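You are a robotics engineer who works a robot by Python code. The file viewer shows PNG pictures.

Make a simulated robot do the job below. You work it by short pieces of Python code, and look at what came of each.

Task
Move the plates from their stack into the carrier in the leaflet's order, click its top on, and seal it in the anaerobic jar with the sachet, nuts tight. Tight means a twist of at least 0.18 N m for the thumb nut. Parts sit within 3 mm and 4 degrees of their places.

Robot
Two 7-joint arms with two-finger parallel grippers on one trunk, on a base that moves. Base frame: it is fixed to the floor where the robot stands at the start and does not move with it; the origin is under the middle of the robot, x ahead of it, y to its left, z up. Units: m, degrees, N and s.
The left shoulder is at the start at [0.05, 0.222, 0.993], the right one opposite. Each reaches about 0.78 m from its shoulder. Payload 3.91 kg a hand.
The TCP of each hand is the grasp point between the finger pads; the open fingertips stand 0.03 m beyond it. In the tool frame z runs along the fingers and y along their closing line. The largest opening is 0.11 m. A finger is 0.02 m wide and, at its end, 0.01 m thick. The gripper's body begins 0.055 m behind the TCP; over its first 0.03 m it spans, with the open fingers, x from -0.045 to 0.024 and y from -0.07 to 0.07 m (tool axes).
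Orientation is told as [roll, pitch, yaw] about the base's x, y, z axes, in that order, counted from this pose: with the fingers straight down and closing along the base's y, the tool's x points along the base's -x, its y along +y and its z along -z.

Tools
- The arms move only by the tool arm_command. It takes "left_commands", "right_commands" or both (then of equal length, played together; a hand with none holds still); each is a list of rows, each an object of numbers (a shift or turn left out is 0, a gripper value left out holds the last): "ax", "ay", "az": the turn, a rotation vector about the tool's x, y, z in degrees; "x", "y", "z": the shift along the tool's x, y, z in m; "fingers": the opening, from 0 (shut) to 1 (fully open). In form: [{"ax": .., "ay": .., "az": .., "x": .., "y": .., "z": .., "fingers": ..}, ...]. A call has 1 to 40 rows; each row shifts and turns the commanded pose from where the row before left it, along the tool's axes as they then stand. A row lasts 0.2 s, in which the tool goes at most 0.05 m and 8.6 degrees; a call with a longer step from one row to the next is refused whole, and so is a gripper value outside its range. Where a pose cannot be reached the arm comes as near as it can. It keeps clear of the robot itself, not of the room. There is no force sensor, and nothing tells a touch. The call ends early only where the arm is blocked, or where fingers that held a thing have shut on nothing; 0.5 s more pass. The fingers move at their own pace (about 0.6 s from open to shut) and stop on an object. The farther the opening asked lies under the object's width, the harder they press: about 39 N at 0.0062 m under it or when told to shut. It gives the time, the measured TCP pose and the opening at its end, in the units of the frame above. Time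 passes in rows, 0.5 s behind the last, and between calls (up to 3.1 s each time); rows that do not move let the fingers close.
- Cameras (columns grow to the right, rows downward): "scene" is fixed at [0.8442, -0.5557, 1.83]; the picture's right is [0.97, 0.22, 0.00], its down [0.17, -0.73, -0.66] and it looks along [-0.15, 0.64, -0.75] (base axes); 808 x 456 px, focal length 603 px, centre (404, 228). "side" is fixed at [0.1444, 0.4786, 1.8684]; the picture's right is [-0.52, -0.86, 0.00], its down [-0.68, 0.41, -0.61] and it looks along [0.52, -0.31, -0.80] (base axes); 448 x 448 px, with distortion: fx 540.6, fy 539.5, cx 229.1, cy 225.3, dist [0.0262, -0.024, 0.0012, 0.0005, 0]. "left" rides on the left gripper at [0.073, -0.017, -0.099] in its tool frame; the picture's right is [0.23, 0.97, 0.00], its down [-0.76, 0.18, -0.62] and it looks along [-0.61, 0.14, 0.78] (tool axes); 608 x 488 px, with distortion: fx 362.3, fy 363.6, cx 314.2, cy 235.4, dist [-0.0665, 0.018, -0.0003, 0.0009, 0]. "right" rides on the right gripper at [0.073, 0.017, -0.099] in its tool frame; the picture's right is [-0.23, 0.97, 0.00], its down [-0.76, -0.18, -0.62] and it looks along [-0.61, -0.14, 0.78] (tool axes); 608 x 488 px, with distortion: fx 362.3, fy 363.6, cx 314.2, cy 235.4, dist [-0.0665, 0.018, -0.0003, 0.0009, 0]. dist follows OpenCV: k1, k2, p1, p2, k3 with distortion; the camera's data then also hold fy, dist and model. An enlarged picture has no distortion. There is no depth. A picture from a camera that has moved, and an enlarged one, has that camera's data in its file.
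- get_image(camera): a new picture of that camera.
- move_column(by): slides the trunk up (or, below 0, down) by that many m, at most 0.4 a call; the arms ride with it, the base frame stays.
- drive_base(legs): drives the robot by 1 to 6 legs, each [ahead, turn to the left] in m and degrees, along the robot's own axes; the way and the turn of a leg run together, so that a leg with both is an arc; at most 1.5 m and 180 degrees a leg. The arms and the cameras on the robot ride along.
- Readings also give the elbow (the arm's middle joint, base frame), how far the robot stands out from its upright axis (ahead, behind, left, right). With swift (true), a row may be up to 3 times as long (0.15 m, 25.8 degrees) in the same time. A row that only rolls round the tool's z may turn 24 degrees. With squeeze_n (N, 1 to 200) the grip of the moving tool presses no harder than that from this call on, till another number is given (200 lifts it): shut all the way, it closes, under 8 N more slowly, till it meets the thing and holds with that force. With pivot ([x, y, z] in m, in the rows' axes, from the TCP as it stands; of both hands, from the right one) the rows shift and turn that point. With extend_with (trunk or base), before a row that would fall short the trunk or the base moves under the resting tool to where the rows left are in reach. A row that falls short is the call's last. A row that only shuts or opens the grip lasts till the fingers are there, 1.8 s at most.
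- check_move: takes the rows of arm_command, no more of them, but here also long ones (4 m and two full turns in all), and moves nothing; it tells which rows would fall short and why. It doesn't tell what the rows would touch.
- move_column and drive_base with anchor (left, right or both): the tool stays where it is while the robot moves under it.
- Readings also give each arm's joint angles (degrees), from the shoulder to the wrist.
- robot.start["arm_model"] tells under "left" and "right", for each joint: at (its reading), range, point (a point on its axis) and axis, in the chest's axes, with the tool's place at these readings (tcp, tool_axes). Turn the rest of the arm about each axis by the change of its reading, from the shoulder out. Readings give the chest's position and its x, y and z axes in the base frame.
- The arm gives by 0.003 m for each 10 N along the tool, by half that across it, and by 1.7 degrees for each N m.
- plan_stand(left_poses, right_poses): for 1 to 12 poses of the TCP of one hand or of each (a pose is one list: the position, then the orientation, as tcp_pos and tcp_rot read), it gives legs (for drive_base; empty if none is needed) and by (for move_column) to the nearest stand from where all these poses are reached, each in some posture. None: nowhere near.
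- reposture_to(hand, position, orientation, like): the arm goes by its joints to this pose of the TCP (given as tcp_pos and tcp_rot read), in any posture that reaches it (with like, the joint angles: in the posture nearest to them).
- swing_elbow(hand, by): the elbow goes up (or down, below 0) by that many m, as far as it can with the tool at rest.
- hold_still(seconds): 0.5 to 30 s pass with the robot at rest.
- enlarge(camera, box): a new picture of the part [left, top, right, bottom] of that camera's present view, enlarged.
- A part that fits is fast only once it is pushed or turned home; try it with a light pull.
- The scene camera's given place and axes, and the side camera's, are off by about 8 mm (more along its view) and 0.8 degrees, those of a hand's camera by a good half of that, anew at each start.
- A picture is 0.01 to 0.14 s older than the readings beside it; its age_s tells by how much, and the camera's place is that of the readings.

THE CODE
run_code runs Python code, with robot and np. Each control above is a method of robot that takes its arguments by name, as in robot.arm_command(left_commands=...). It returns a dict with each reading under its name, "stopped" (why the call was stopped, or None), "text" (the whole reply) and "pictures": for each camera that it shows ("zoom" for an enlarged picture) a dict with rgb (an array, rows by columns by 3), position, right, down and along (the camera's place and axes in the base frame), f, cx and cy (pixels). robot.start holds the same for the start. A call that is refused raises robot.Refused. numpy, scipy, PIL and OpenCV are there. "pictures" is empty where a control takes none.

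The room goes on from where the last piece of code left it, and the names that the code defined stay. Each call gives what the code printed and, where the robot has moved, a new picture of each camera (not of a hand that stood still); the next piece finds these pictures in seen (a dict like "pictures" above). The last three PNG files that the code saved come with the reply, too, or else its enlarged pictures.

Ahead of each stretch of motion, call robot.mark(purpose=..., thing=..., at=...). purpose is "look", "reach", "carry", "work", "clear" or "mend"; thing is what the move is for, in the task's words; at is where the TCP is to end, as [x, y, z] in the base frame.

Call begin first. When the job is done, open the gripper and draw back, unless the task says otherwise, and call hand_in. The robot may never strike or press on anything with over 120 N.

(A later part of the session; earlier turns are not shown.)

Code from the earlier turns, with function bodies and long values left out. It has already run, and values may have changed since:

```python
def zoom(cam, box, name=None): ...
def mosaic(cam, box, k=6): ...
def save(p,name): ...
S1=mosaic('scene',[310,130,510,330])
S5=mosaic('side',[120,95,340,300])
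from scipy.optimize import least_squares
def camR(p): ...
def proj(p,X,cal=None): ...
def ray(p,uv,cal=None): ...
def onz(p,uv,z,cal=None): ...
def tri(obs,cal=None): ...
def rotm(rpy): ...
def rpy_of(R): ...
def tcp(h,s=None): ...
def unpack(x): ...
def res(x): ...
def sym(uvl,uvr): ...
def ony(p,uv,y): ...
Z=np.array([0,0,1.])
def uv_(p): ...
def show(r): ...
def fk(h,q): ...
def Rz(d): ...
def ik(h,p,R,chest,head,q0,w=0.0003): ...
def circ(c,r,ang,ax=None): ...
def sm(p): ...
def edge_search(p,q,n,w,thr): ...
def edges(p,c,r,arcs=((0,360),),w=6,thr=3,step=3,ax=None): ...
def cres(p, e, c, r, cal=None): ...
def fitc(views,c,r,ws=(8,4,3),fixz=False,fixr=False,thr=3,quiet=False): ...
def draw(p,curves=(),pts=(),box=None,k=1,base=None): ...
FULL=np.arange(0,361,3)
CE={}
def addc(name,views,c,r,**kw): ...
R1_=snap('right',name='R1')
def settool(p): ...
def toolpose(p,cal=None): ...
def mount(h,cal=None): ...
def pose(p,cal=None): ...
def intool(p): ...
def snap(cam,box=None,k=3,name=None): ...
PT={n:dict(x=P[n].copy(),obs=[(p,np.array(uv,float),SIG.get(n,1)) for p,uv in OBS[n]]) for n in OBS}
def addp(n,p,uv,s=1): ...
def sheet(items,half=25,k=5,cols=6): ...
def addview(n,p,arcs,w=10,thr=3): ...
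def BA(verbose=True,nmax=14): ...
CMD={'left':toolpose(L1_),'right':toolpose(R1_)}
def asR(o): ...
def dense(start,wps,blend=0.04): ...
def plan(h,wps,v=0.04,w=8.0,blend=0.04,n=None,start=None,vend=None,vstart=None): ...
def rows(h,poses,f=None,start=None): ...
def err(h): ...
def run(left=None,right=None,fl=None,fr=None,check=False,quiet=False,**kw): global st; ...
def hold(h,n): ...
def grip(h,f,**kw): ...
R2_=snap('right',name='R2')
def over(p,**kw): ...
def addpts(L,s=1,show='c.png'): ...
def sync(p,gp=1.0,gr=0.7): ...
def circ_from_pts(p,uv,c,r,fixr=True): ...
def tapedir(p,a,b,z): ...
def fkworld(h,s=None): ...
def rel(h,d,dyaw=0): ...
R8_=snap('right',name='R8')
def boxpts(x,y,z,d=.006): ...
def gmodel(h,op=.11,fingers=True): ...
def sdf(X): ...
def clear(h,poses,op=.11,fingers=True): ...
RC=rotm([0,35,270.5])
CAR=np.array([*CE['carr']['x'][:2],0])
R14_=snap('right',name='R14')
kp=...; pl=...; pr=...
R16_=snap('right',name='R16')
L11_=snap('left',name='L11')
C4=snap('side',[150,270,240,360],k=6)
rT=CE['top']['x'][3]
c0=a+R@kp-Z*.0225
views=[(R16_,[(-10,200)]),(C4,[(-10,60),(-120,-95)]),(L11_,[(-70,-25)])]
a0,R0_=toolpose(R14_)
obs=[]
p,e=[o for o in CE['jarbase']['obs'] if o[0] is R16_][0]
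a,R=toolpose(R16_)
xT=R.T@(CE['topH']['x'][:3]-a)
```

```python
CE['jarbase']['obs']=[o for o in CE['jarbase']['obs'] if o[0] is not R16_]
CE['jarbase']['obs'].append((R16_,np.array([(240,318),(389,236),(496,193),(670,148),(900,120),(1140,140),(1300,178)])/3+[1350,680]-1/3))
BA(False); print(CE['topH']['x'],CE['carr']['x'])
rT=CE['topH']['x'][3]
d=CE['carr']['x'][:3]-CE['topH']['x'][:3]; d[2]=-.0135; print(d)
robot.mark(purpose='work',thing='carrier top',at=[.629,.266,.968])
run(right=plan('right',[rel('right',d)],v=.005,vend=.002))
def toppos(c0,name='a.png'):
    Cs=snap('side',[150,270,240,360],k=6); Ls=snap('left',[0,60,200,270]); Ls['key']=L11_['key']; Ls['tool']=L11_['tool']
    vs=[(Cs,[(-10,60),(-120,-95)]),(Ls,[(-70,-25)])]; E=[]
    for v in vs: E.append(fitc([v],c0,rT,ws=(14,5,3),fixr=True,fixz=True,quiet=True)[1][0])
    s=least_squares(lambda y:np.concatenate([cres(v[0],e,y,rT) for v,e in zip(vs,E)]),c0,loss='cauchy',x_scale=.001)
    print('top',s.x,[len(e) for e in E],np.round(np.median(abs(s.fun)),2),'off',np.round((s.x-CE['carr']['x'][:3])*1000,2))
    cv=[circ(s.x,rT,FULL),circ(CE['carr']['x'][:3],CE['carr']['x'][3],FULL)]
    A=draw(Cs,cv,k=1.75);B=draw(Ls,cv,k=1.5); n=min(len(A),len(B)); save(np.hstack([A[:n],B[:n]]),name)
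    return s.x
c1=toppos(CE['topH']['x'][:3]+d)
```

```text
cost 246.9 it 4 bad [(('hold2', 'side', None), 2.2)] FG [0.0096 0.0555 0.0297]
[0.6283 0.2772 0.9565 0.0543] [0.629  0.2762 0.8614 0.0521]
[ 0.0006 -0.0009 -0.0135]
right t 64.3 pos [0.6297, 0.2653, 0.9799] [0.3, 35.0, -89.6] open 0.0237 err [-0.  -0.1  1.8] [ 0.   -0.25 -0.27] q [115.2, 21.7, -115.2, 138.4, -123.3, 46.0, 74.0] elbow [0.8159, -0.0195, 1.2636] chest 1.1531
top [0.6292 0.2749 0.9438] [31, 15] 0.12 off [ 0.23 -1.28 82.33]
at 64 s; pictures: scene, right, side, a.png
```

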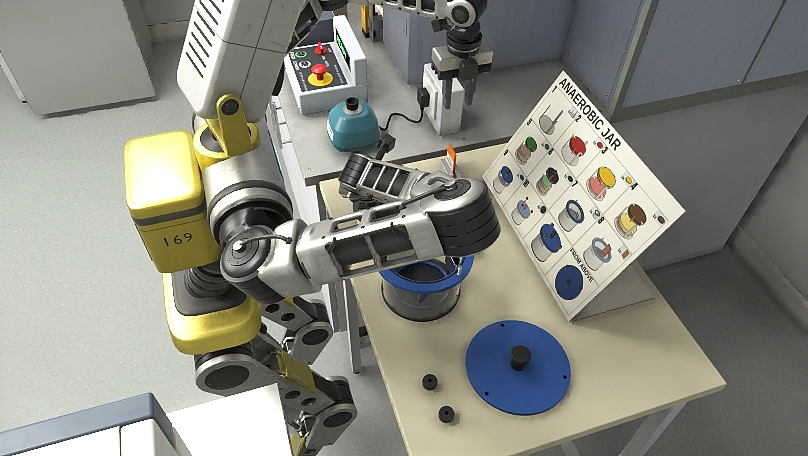

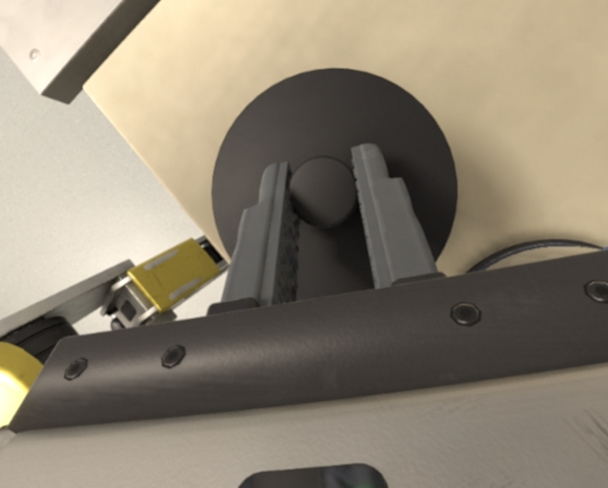

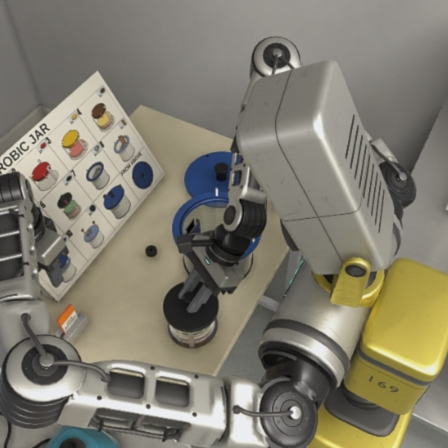

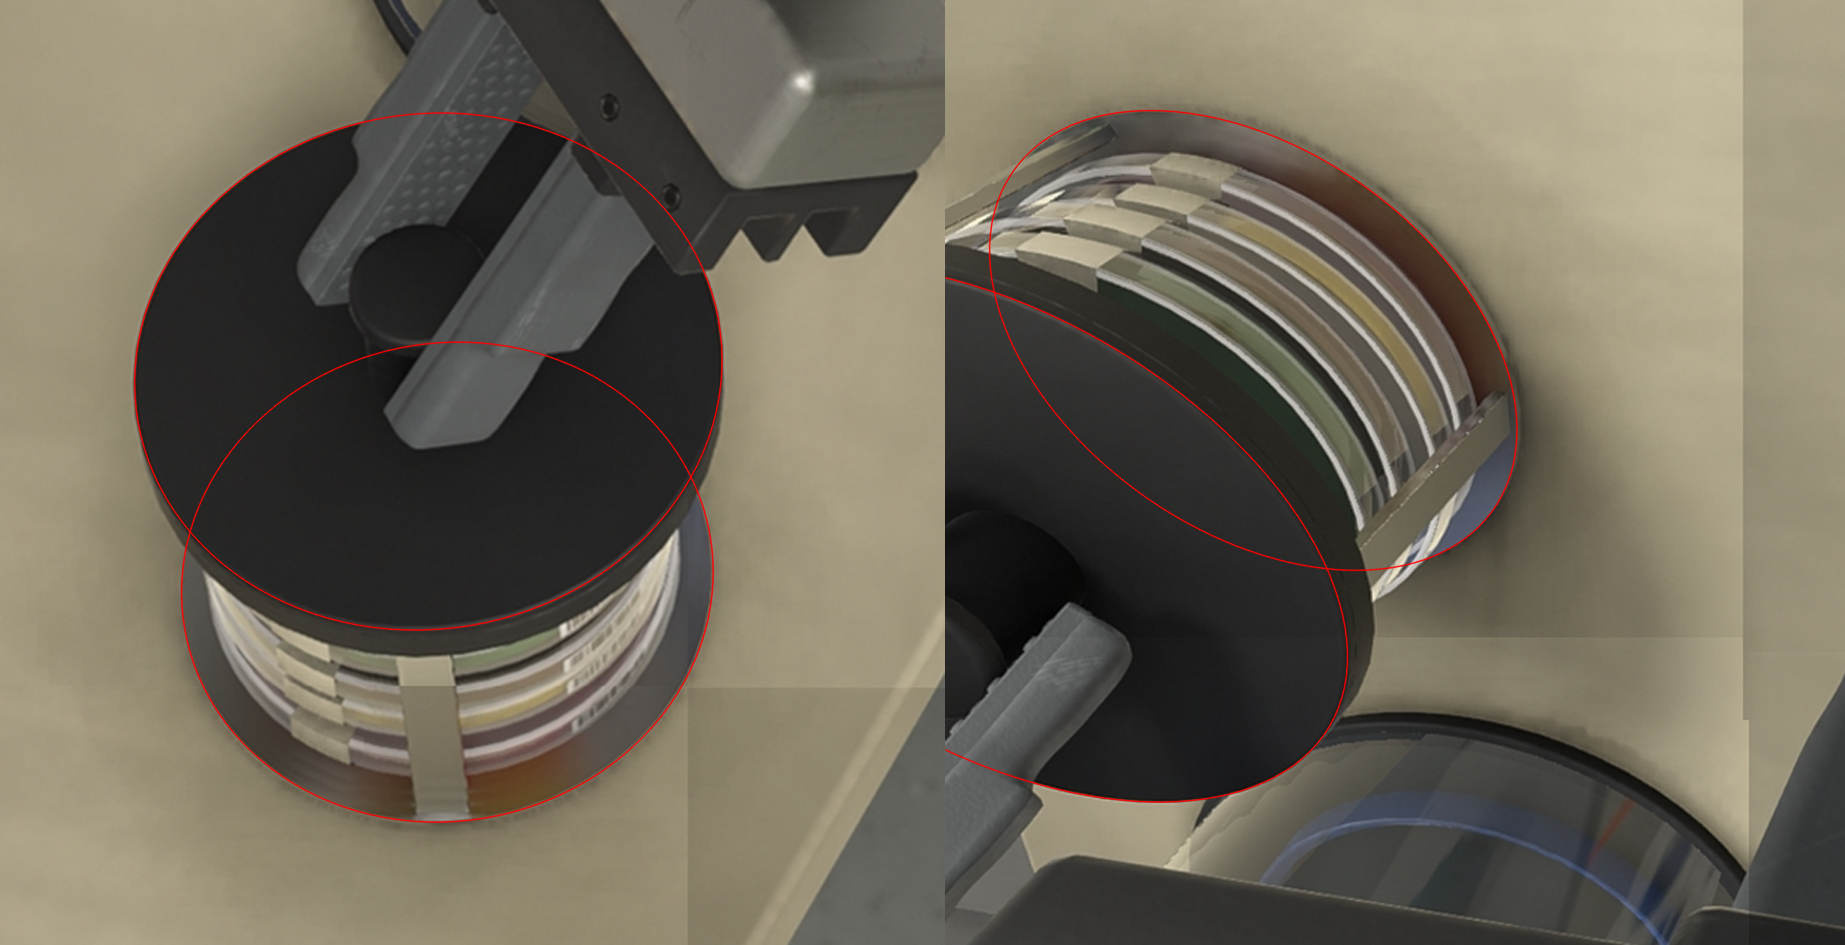

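```python
run(right=[rel('right',[-.0002,.0011,-.001]),rel('right',[-.0002,.0012,-.003]),rel('right',[-.0002,.0012,-.005])])
c1=toppos(c1+[0,.001,-.005])
```

```text
right t 65.2 pos [0.6299, 0.2663, 0.9742] [0.3, 35.0, -89.6] open 0.0237 err [ 0.4 -0.3  1.1] [ 0.   -0.25 -0.27] q [114.0, 21.5, -115.6, 138.1, -124.6, 46.2, 74.2] elbow [0.8161, -0.0173, 1.2628] chest 1.1531
top [0.6297 0.2762 0.9384] [31, 15] 0.1 off [ 0.72 -0.06 76.99]
at 65 s; pictures: scene, right, side, a.png
```

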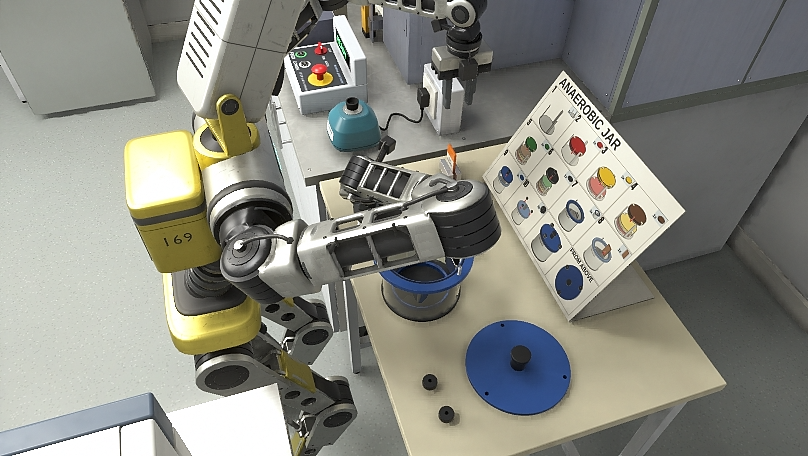

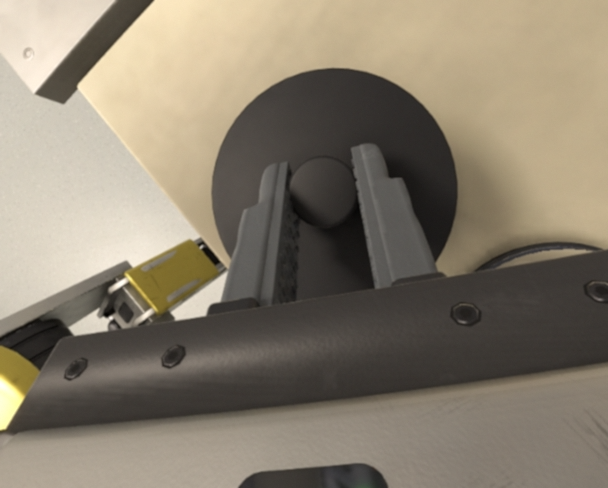

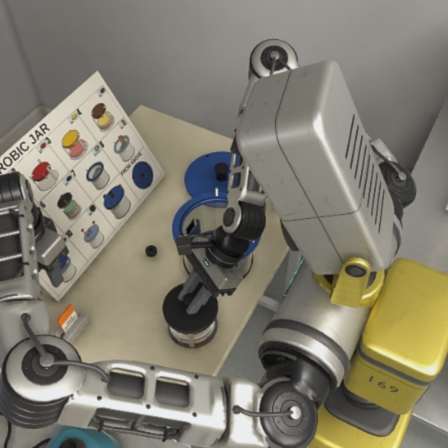

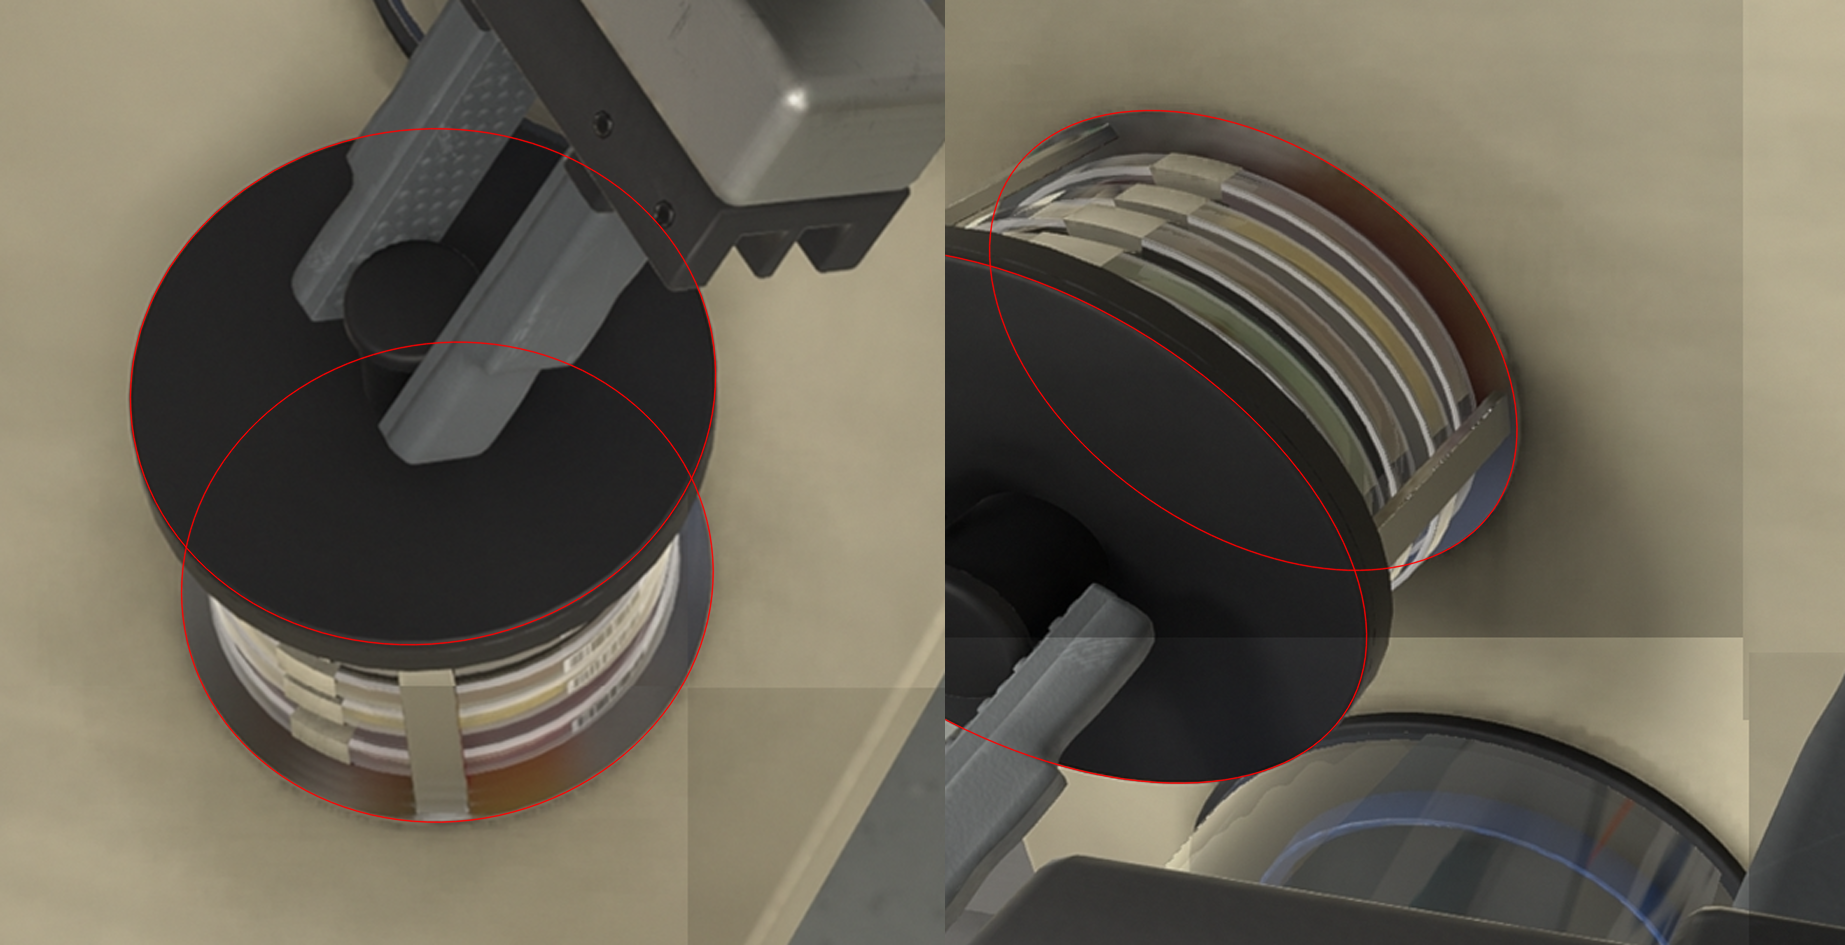

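```python
P0=CMD['right'][0].copy(); z0=c1[2]
run(right=[rel('right',[-.0004,0,-.002]),rel('right',[-.0005,.0002,-.004]),rel('right',[-.0005,.0006,-.006]),rel('right',[-.0005,.001,-.008])])
c1=toppos(c1+[0,0,-.003]); print('give mm',((c1[2]-z0)-(CMD['right'][0][2]-P0[2]))*1000)
```

```text
right t 66.2 pos [0.6278, 0.2673, 0.9697] [0.2, 35.2, -89.5] open 0.0237 err [-1.2 -0.3  4.6] [ 0.2  -0.16 -0.12] q [112.7, 21.2, -115.8, 137.8, -126.2, 46.7, 74.7] elbow [0.818, -0.0159, 1.2534] chest 1.1534
top [0.6294 0.2763 0.9327] [31, 12] 0.19 off [ 0.41  0.08 71.26]
give mm 2.267795916776394
at 66 s; pictures: scene, right, side, a.png
```

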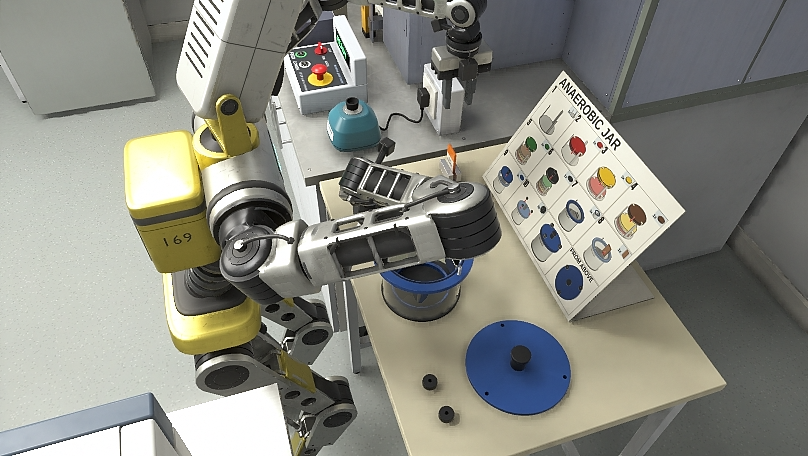

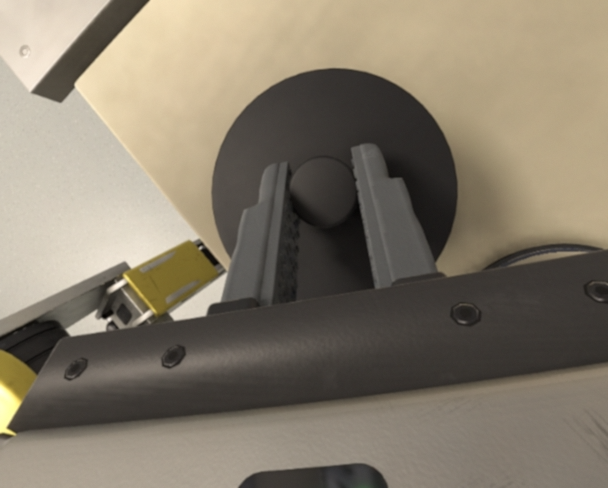

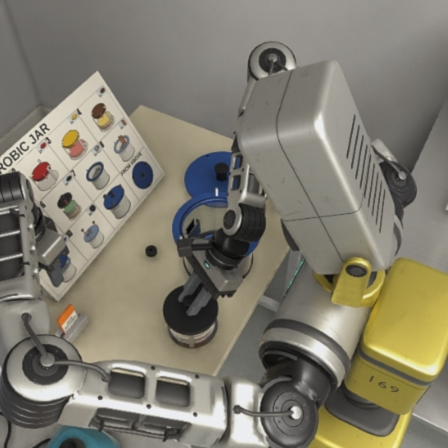

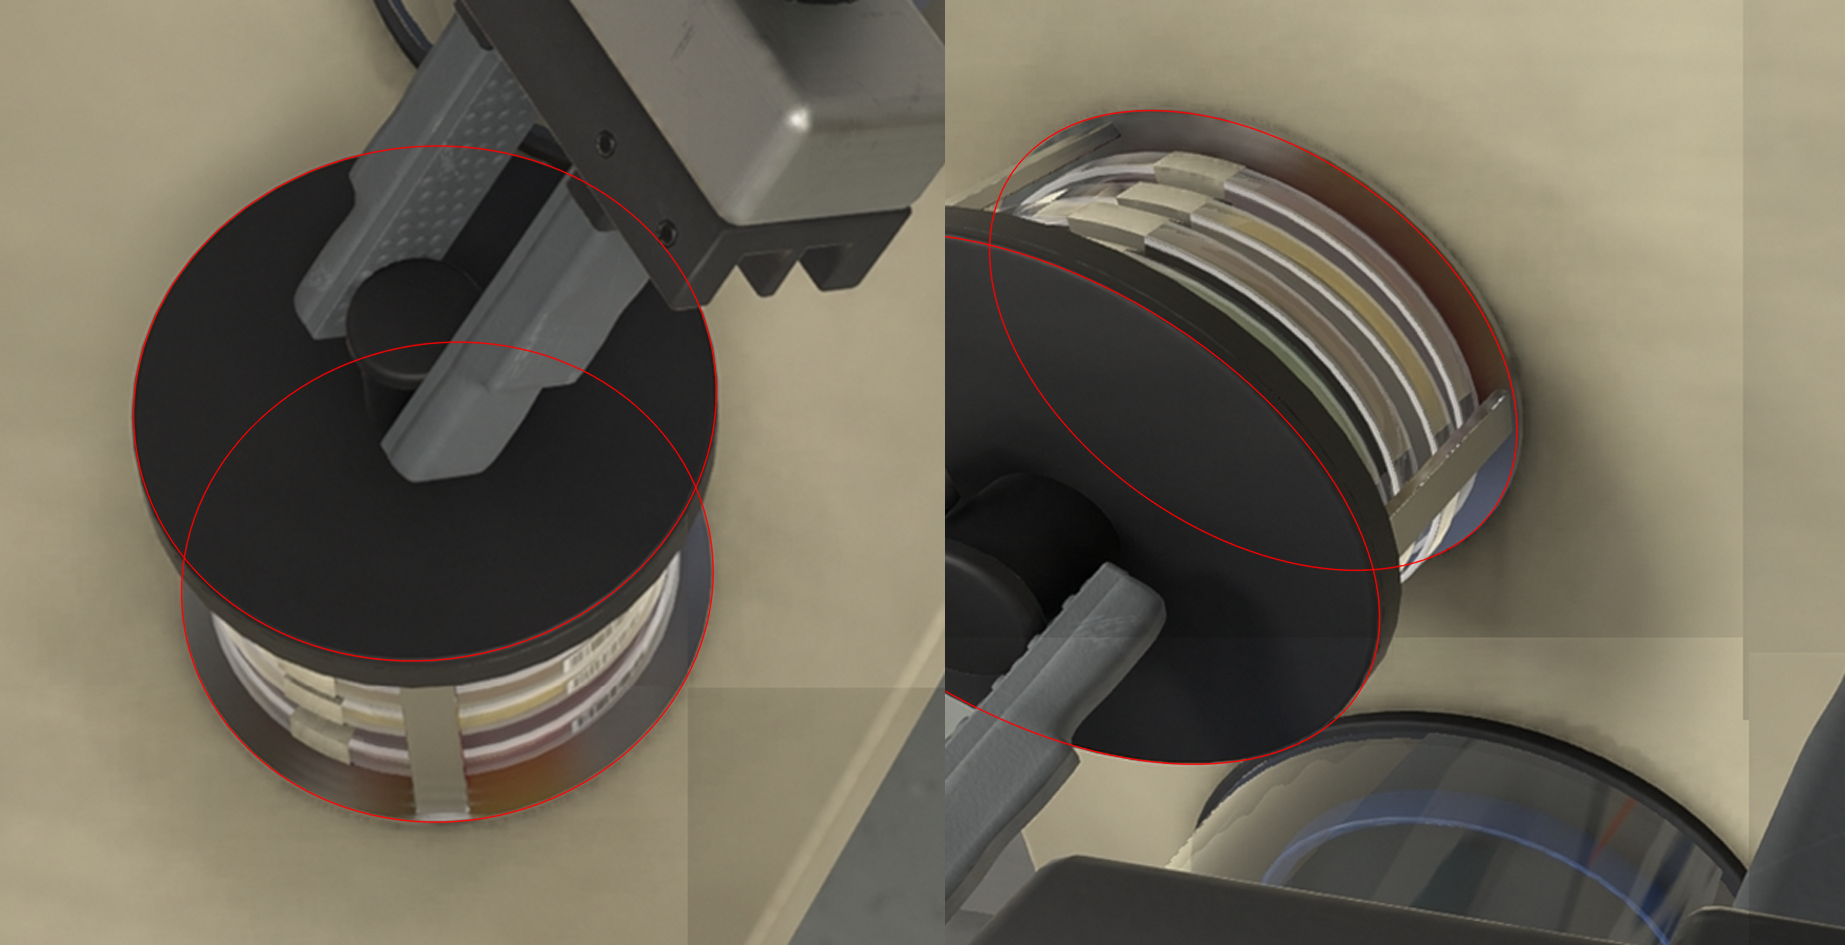

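```python
run(right=[rel('right',[0,.0005,-.002]),rel('right',[0,.001,-.004])])
c1=toppos(c1); print('give mm',((c1[2]-z0)-(CMD['right'][0][2]-P0[2]))*1000)
zseat=c1[2]
if abs(zseat-.9327)<.001:
    run(right=plan('right',[(P0+[-.0005,0,zseat-z0],RC),(P0+[-.0005,0,zseat-z0+.008],RC)],v=.004,vstart=.003))
    c2=toppos(c1+[0,0,.007],'b.png')
```

```text
right t 66.9 pos [0.628, 0.2669, 0.9677] [0.3, 35.7, -89.5] open 0.0238 err [-1.  -1.7  6.6] [ 0.7  -0.24 -0.17] q [112.2, 21.3, -115.8, 138.0, -127.3, 47.0, 75.0] elbow [0.8196, -0.0123, 1.2523] chest 1.1533
top [0.6294 0.2763 0.9319] [31, 13] 0.2 off [ 0.45  0.12 70.45]
give mm 5.453367545212084
right t 68.1 pos [0.6284, 0.2679, 0.975] [0.3, 35.0, -89.6] open 0.0237 err [-0.6  1.3  0.5] [ 0.   -0.25 -0.27] q [114.5, 21.1, -115.6, 138.0, -124.3, 46.1, 74.5] elbow [0.8152, -0.018, 1.2609] chest 1.1522
top [0.6287 0.2767 0.9394] [31, 15] 0.16 off [-0.32  0.44 77.92]
at 68 s; pictures: scene, right, side, a.png, b.png
```

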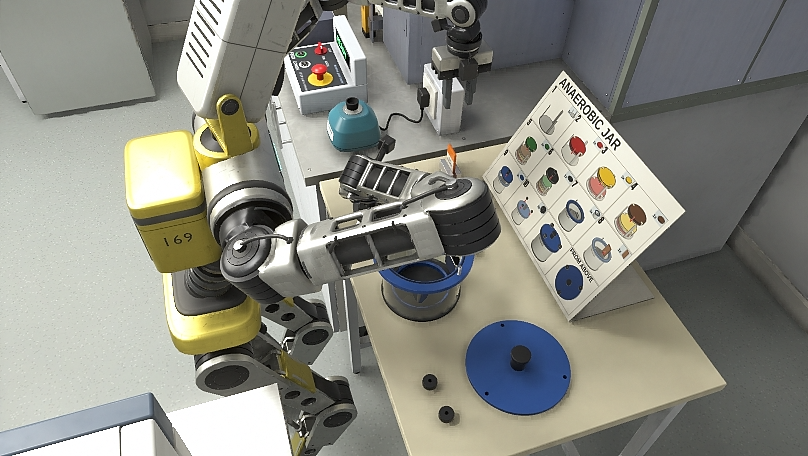

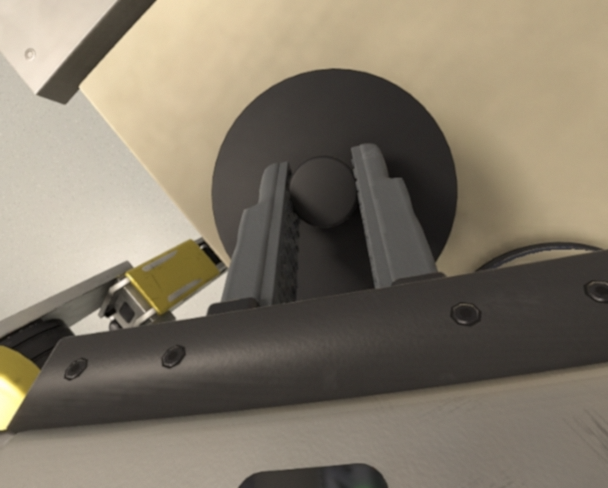

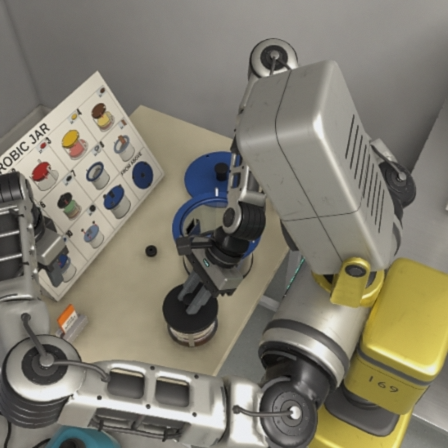

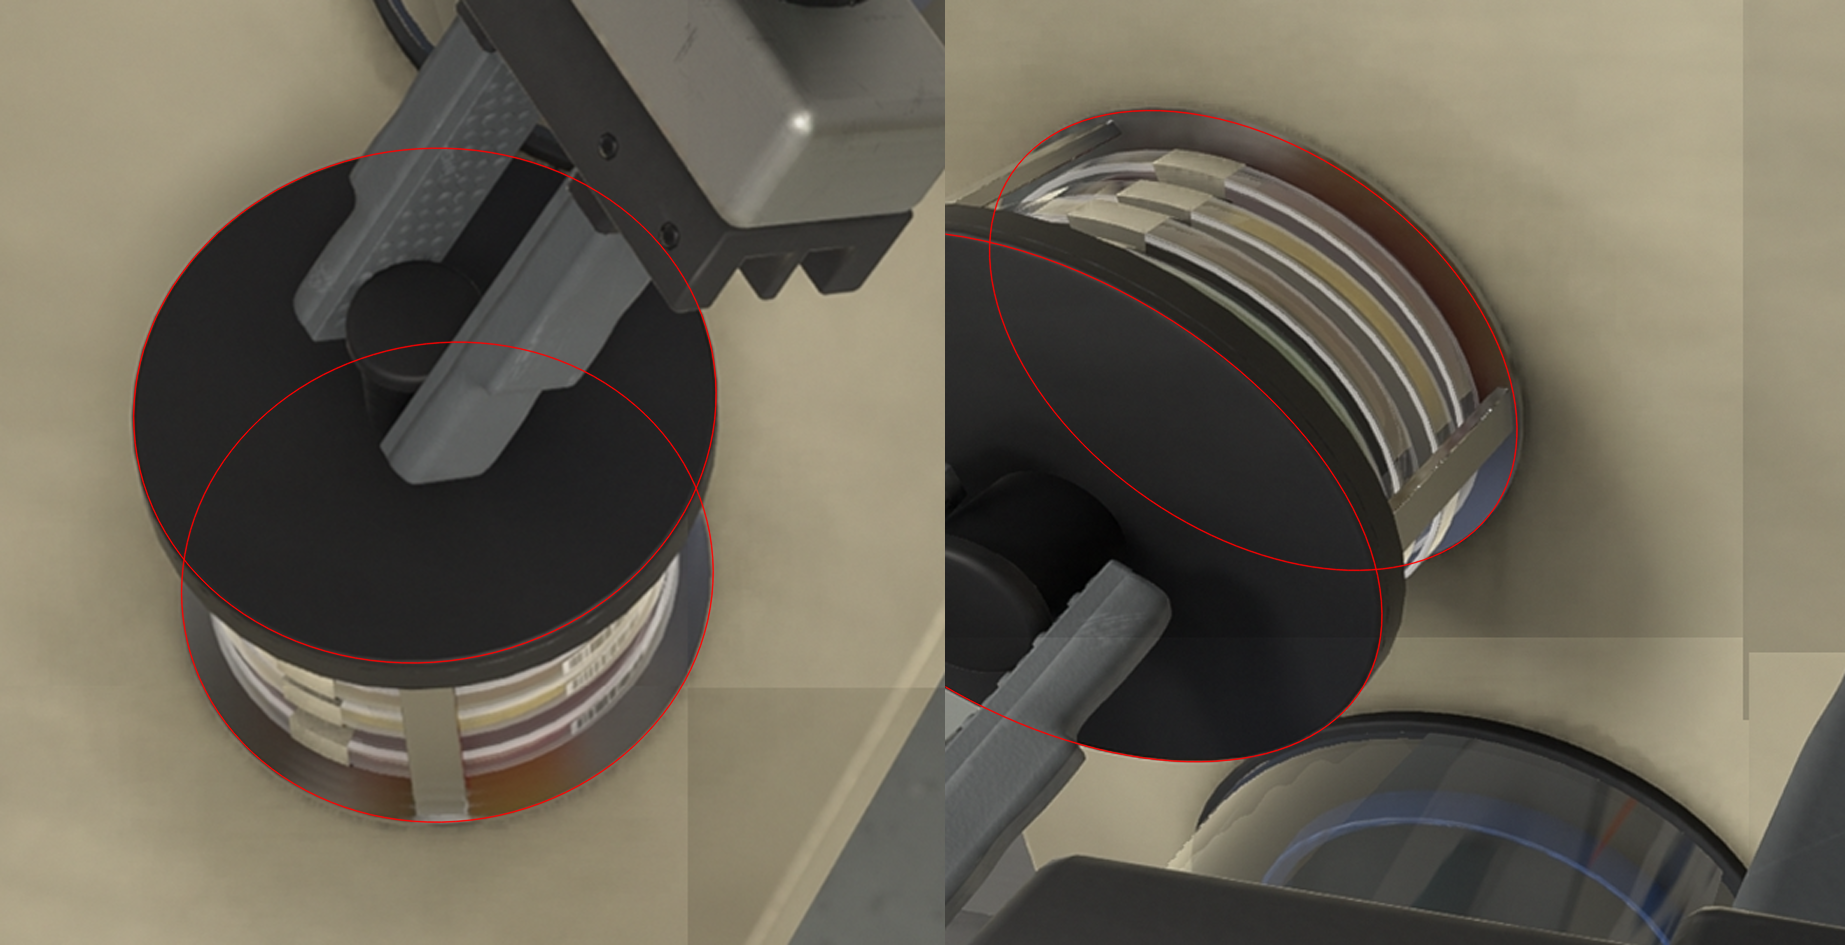

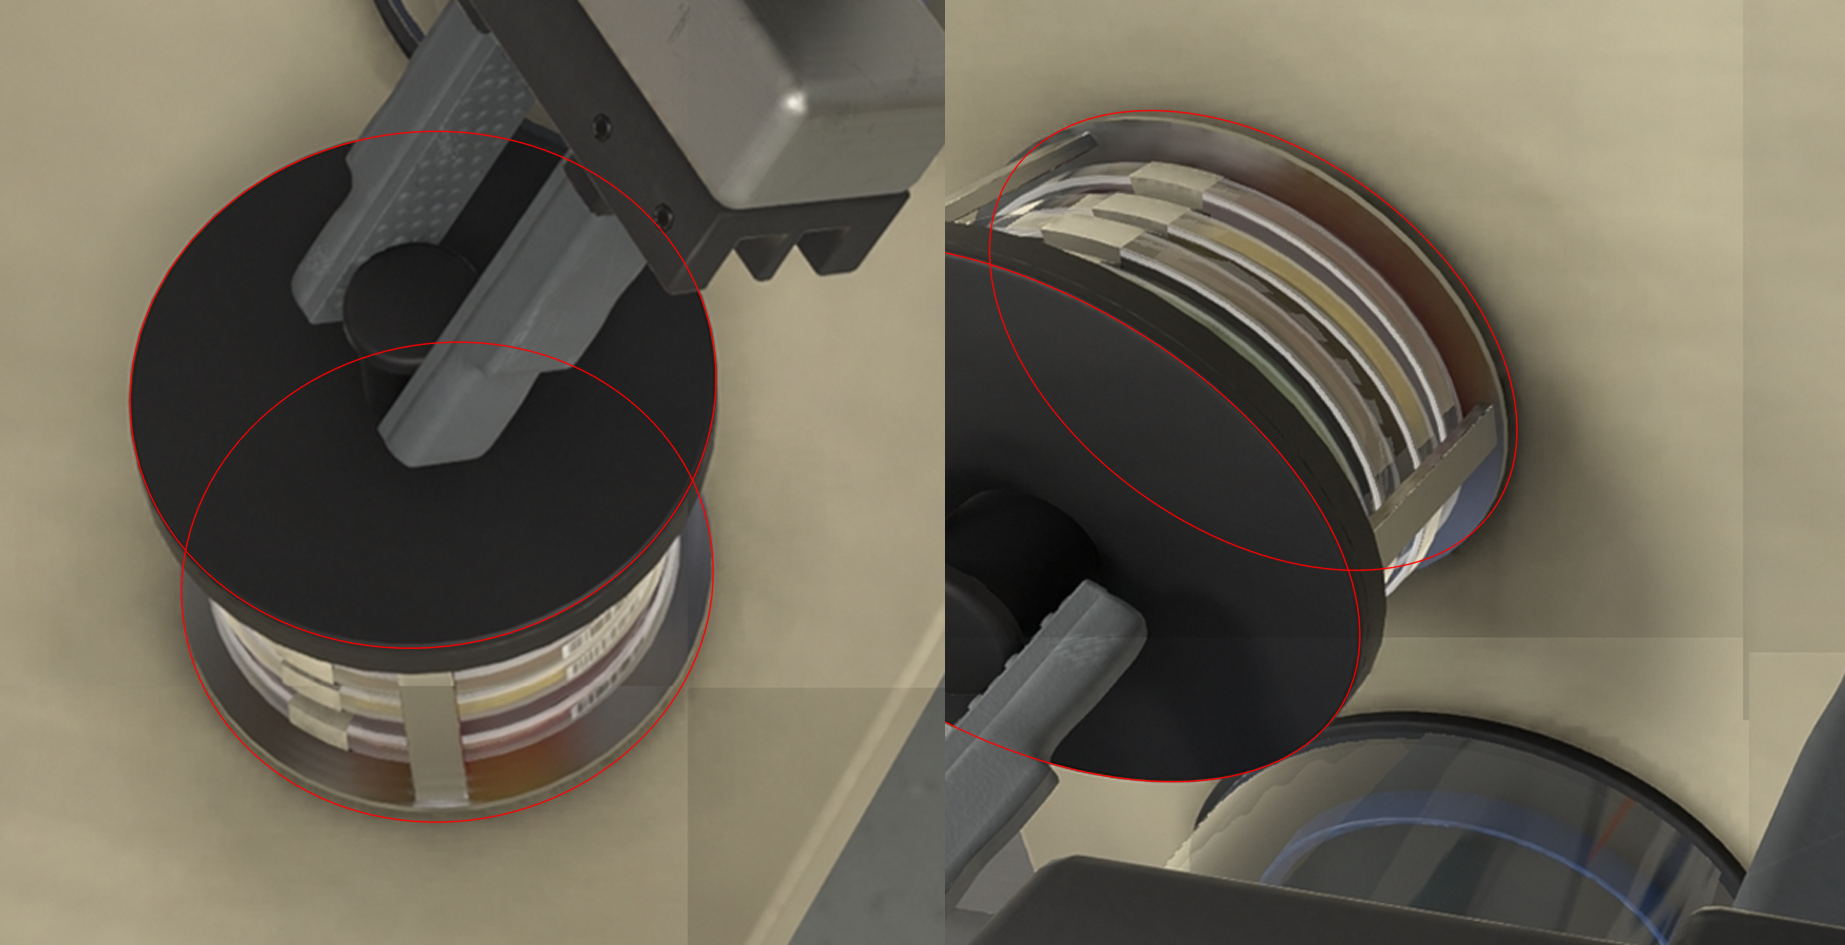

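```python
CE['carr']['gone']=True
for n in ('postA','postB','postC'): PT[n]['gone']=True
J=CE['flange']['x'][:3].copy(); JC=J*[1,1,0]
CL={'inR':[(R2_,(932,665)),(R1_,(868,404)),(R8_,(1176,247)),(S1,(876,817)),(S5,(478,748))],
'inL':[(R2_,(1047,593)),(R1_,(965,386)),(S1,(820,709)),(S5,(408,838))],
'outR':[(R2_,(968,689)),(R1_,(886,426)),(R8_,(1243,238)),(S5,(444,741))],
'outL':[(R2_,(1052,638)),(R1_,(954,413)),(R8_,(1325,60)),(S1,(861,700)),(S5,(396,803))],
'sideR':[(R2_,(950,682)),(R8_,(1214,259)),(S5,(457,742))],
'sideL':[(R2_,(1065,609)),(R8_,(1323,9)),(S1,(846,701)),(S5,(390,833))],
'botR':[(R2_,(932,596)),(R8_,(1144,200)),(S5,(483,820))],
'botL':[(R2_,(1039,527)),(S1,(811,790)),(R1_,(962,358))]}
for n,o in CL.items():
    X,e=tri(o); CL[n]=X; print(n,np.round(uv_(X-J)*1000,1),round(X[2],4),np.round(np.array(e)*1000,1))
fitc([(R1_,[(0,90)]),(R2_,[(-90,90)]),(R8_,[(-100,30)]),(S1,[(60,160)]),(S5,[(-90,20)])],[J[0],J[1],.874],.0585,ws=(6,4,3))
cv=[circ([J[0],J[1],z],r,FULL) for z,r in ((.8635,.0535),(.8735,.058))]
save(draw(R8_,[],box=[600,0,1400,330],k=2),'a.png'); save(draw(R2_,cv,box=[650,280,1150,720],k=3),'b.png'); save(draw(S1,cv,box=[420,680,940,1160],k=2.5),'c.png')
```

```text
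inR [ 58.5 -23.9] 0.9378 [0.7 0.5 0.2 0.6 0.9]
inL [59.1 23.3] 0.938 [0.6 1.6 1.2 0.7]
outR [ 68.1 -16.5] 0.946 [0.3 0.2 0.3 0.7]
outL [68.8 16.5] 0.9457 [0.6 0.5 0.1 0.3 1. ]
sideR [ 66.9 -23.3] 0.9382 [0.5 0.3 0.5]
sideL [67.2 23.6] 0.9375 [0.6 0.2 0.2 0.5]
botR [ 58.7 -24.8] 0.8938 [0.6 0.3 0.4]
botL [60.1 23.3] 0.8953 [0.9 1.8 2.7]
c [0.745  0.1475 0.8755] r 0.05769 n [30, 60, 44, 34, 37] med 0.26
at 68 s; pictures: a.png, b.png, c.png
```

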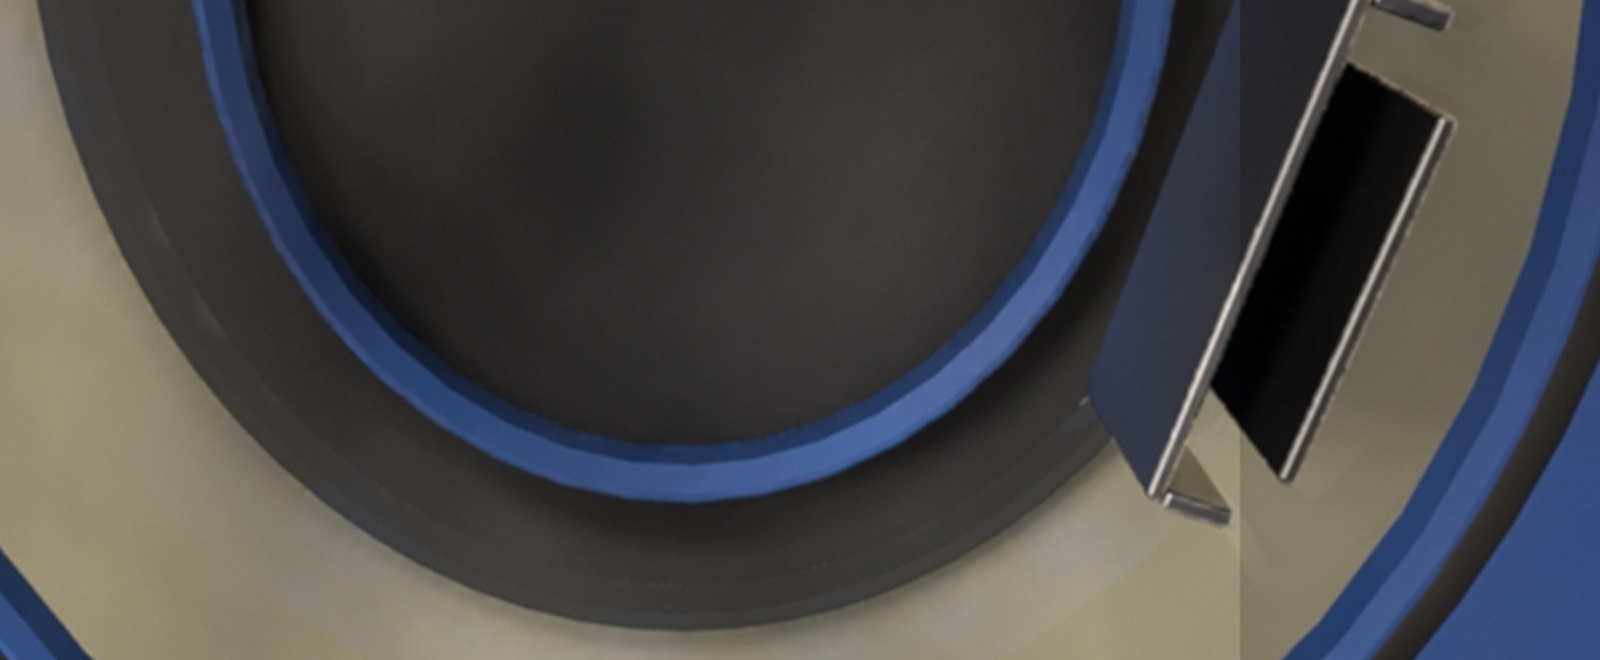

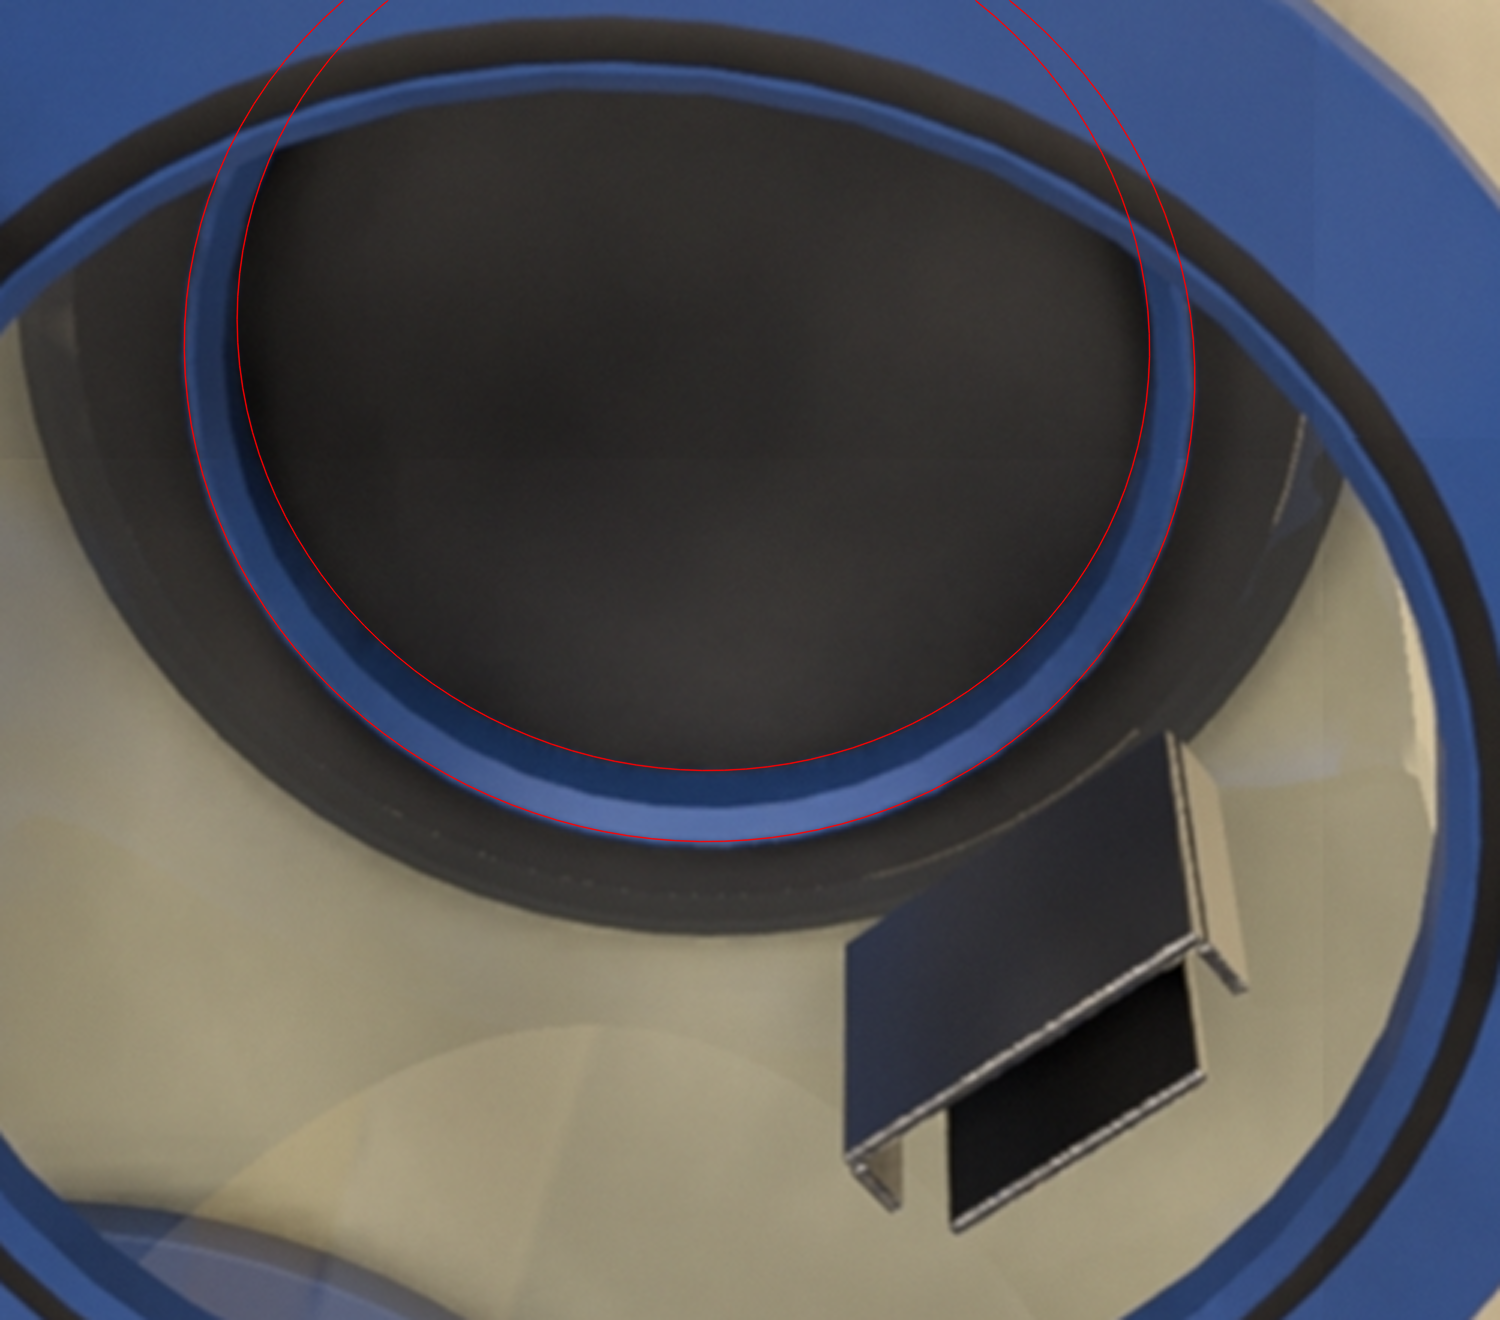

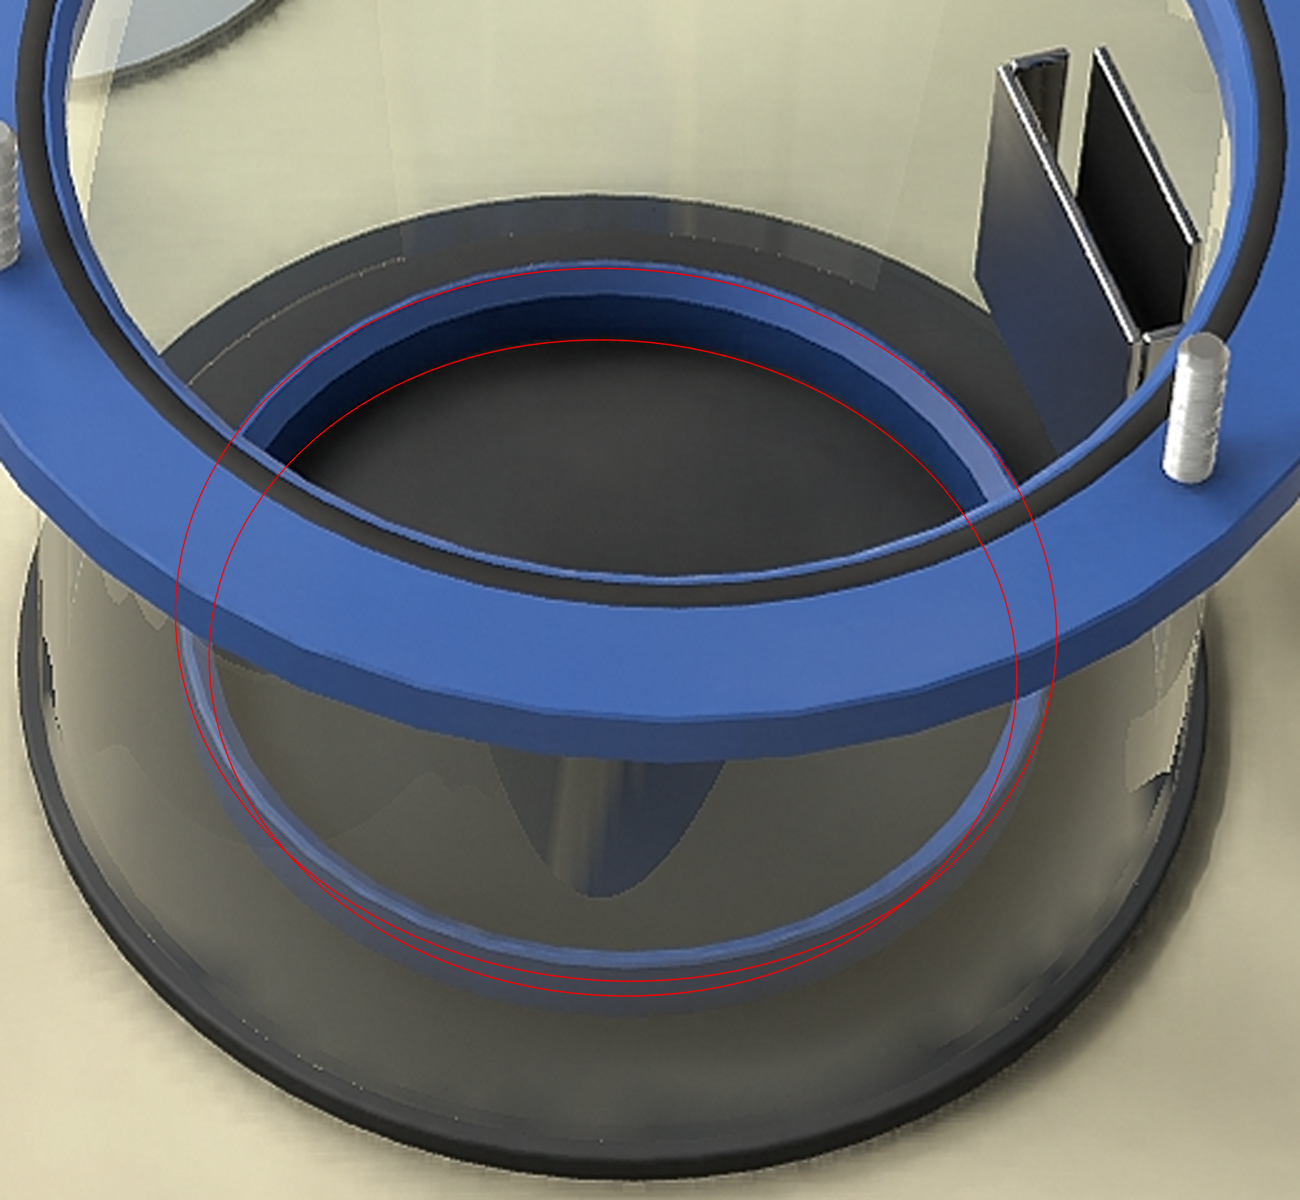

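```python
oT=CMD['right'][0]-c2
def topat(p): return (np.array(p)+oT,RC)
pr=plan('right',[(*topat(CAR+Z*1.10),.025),(*topat(JC+Z*1.10),.02),topat(JC+Z*1.025)],v=.025,vstart=.004)
r=run(right=pr+[topat(JC+Z*.98),topat(JC+Z*.934)],check=True)
print({k:round(min(sdf(circ(p-oT-Z*.074,.055,FULL))[k] for p,R in pr)*1000) for k in ('flange','stud')})
if 'every row' in r['text']:
    robot.mark(purpose='carry',thing='carrier',at=[float(v) for v in topat(JC+Z*.9375)[0]])
    run(right=pr)
    R17_=snap('right',name='R17'); save(over(R17_),'a.png')
    C5=snap('side',[165,180,275,295],k=6); save(over(C5,k=1.5),'b.png')
```

```text
20 rows: every row is in reach
{'flange': 16, 'stud': 24}
right t 72.2 pos [0.7448, 0.1359, 1.0607] [0.2, 35.0, -89.6] open 0.0237 err [-0.6 -1.5  0.5] [ 0.   -0.16 -0.21] q [121.7, 71.5, -107.1, 141.4, -80.2, 56.1, 11.0] elbow [0.769, -0.2618, 1.2091] chest 1.1538
at 72 s; pictures: scene, right, side, a.png, b.png
```

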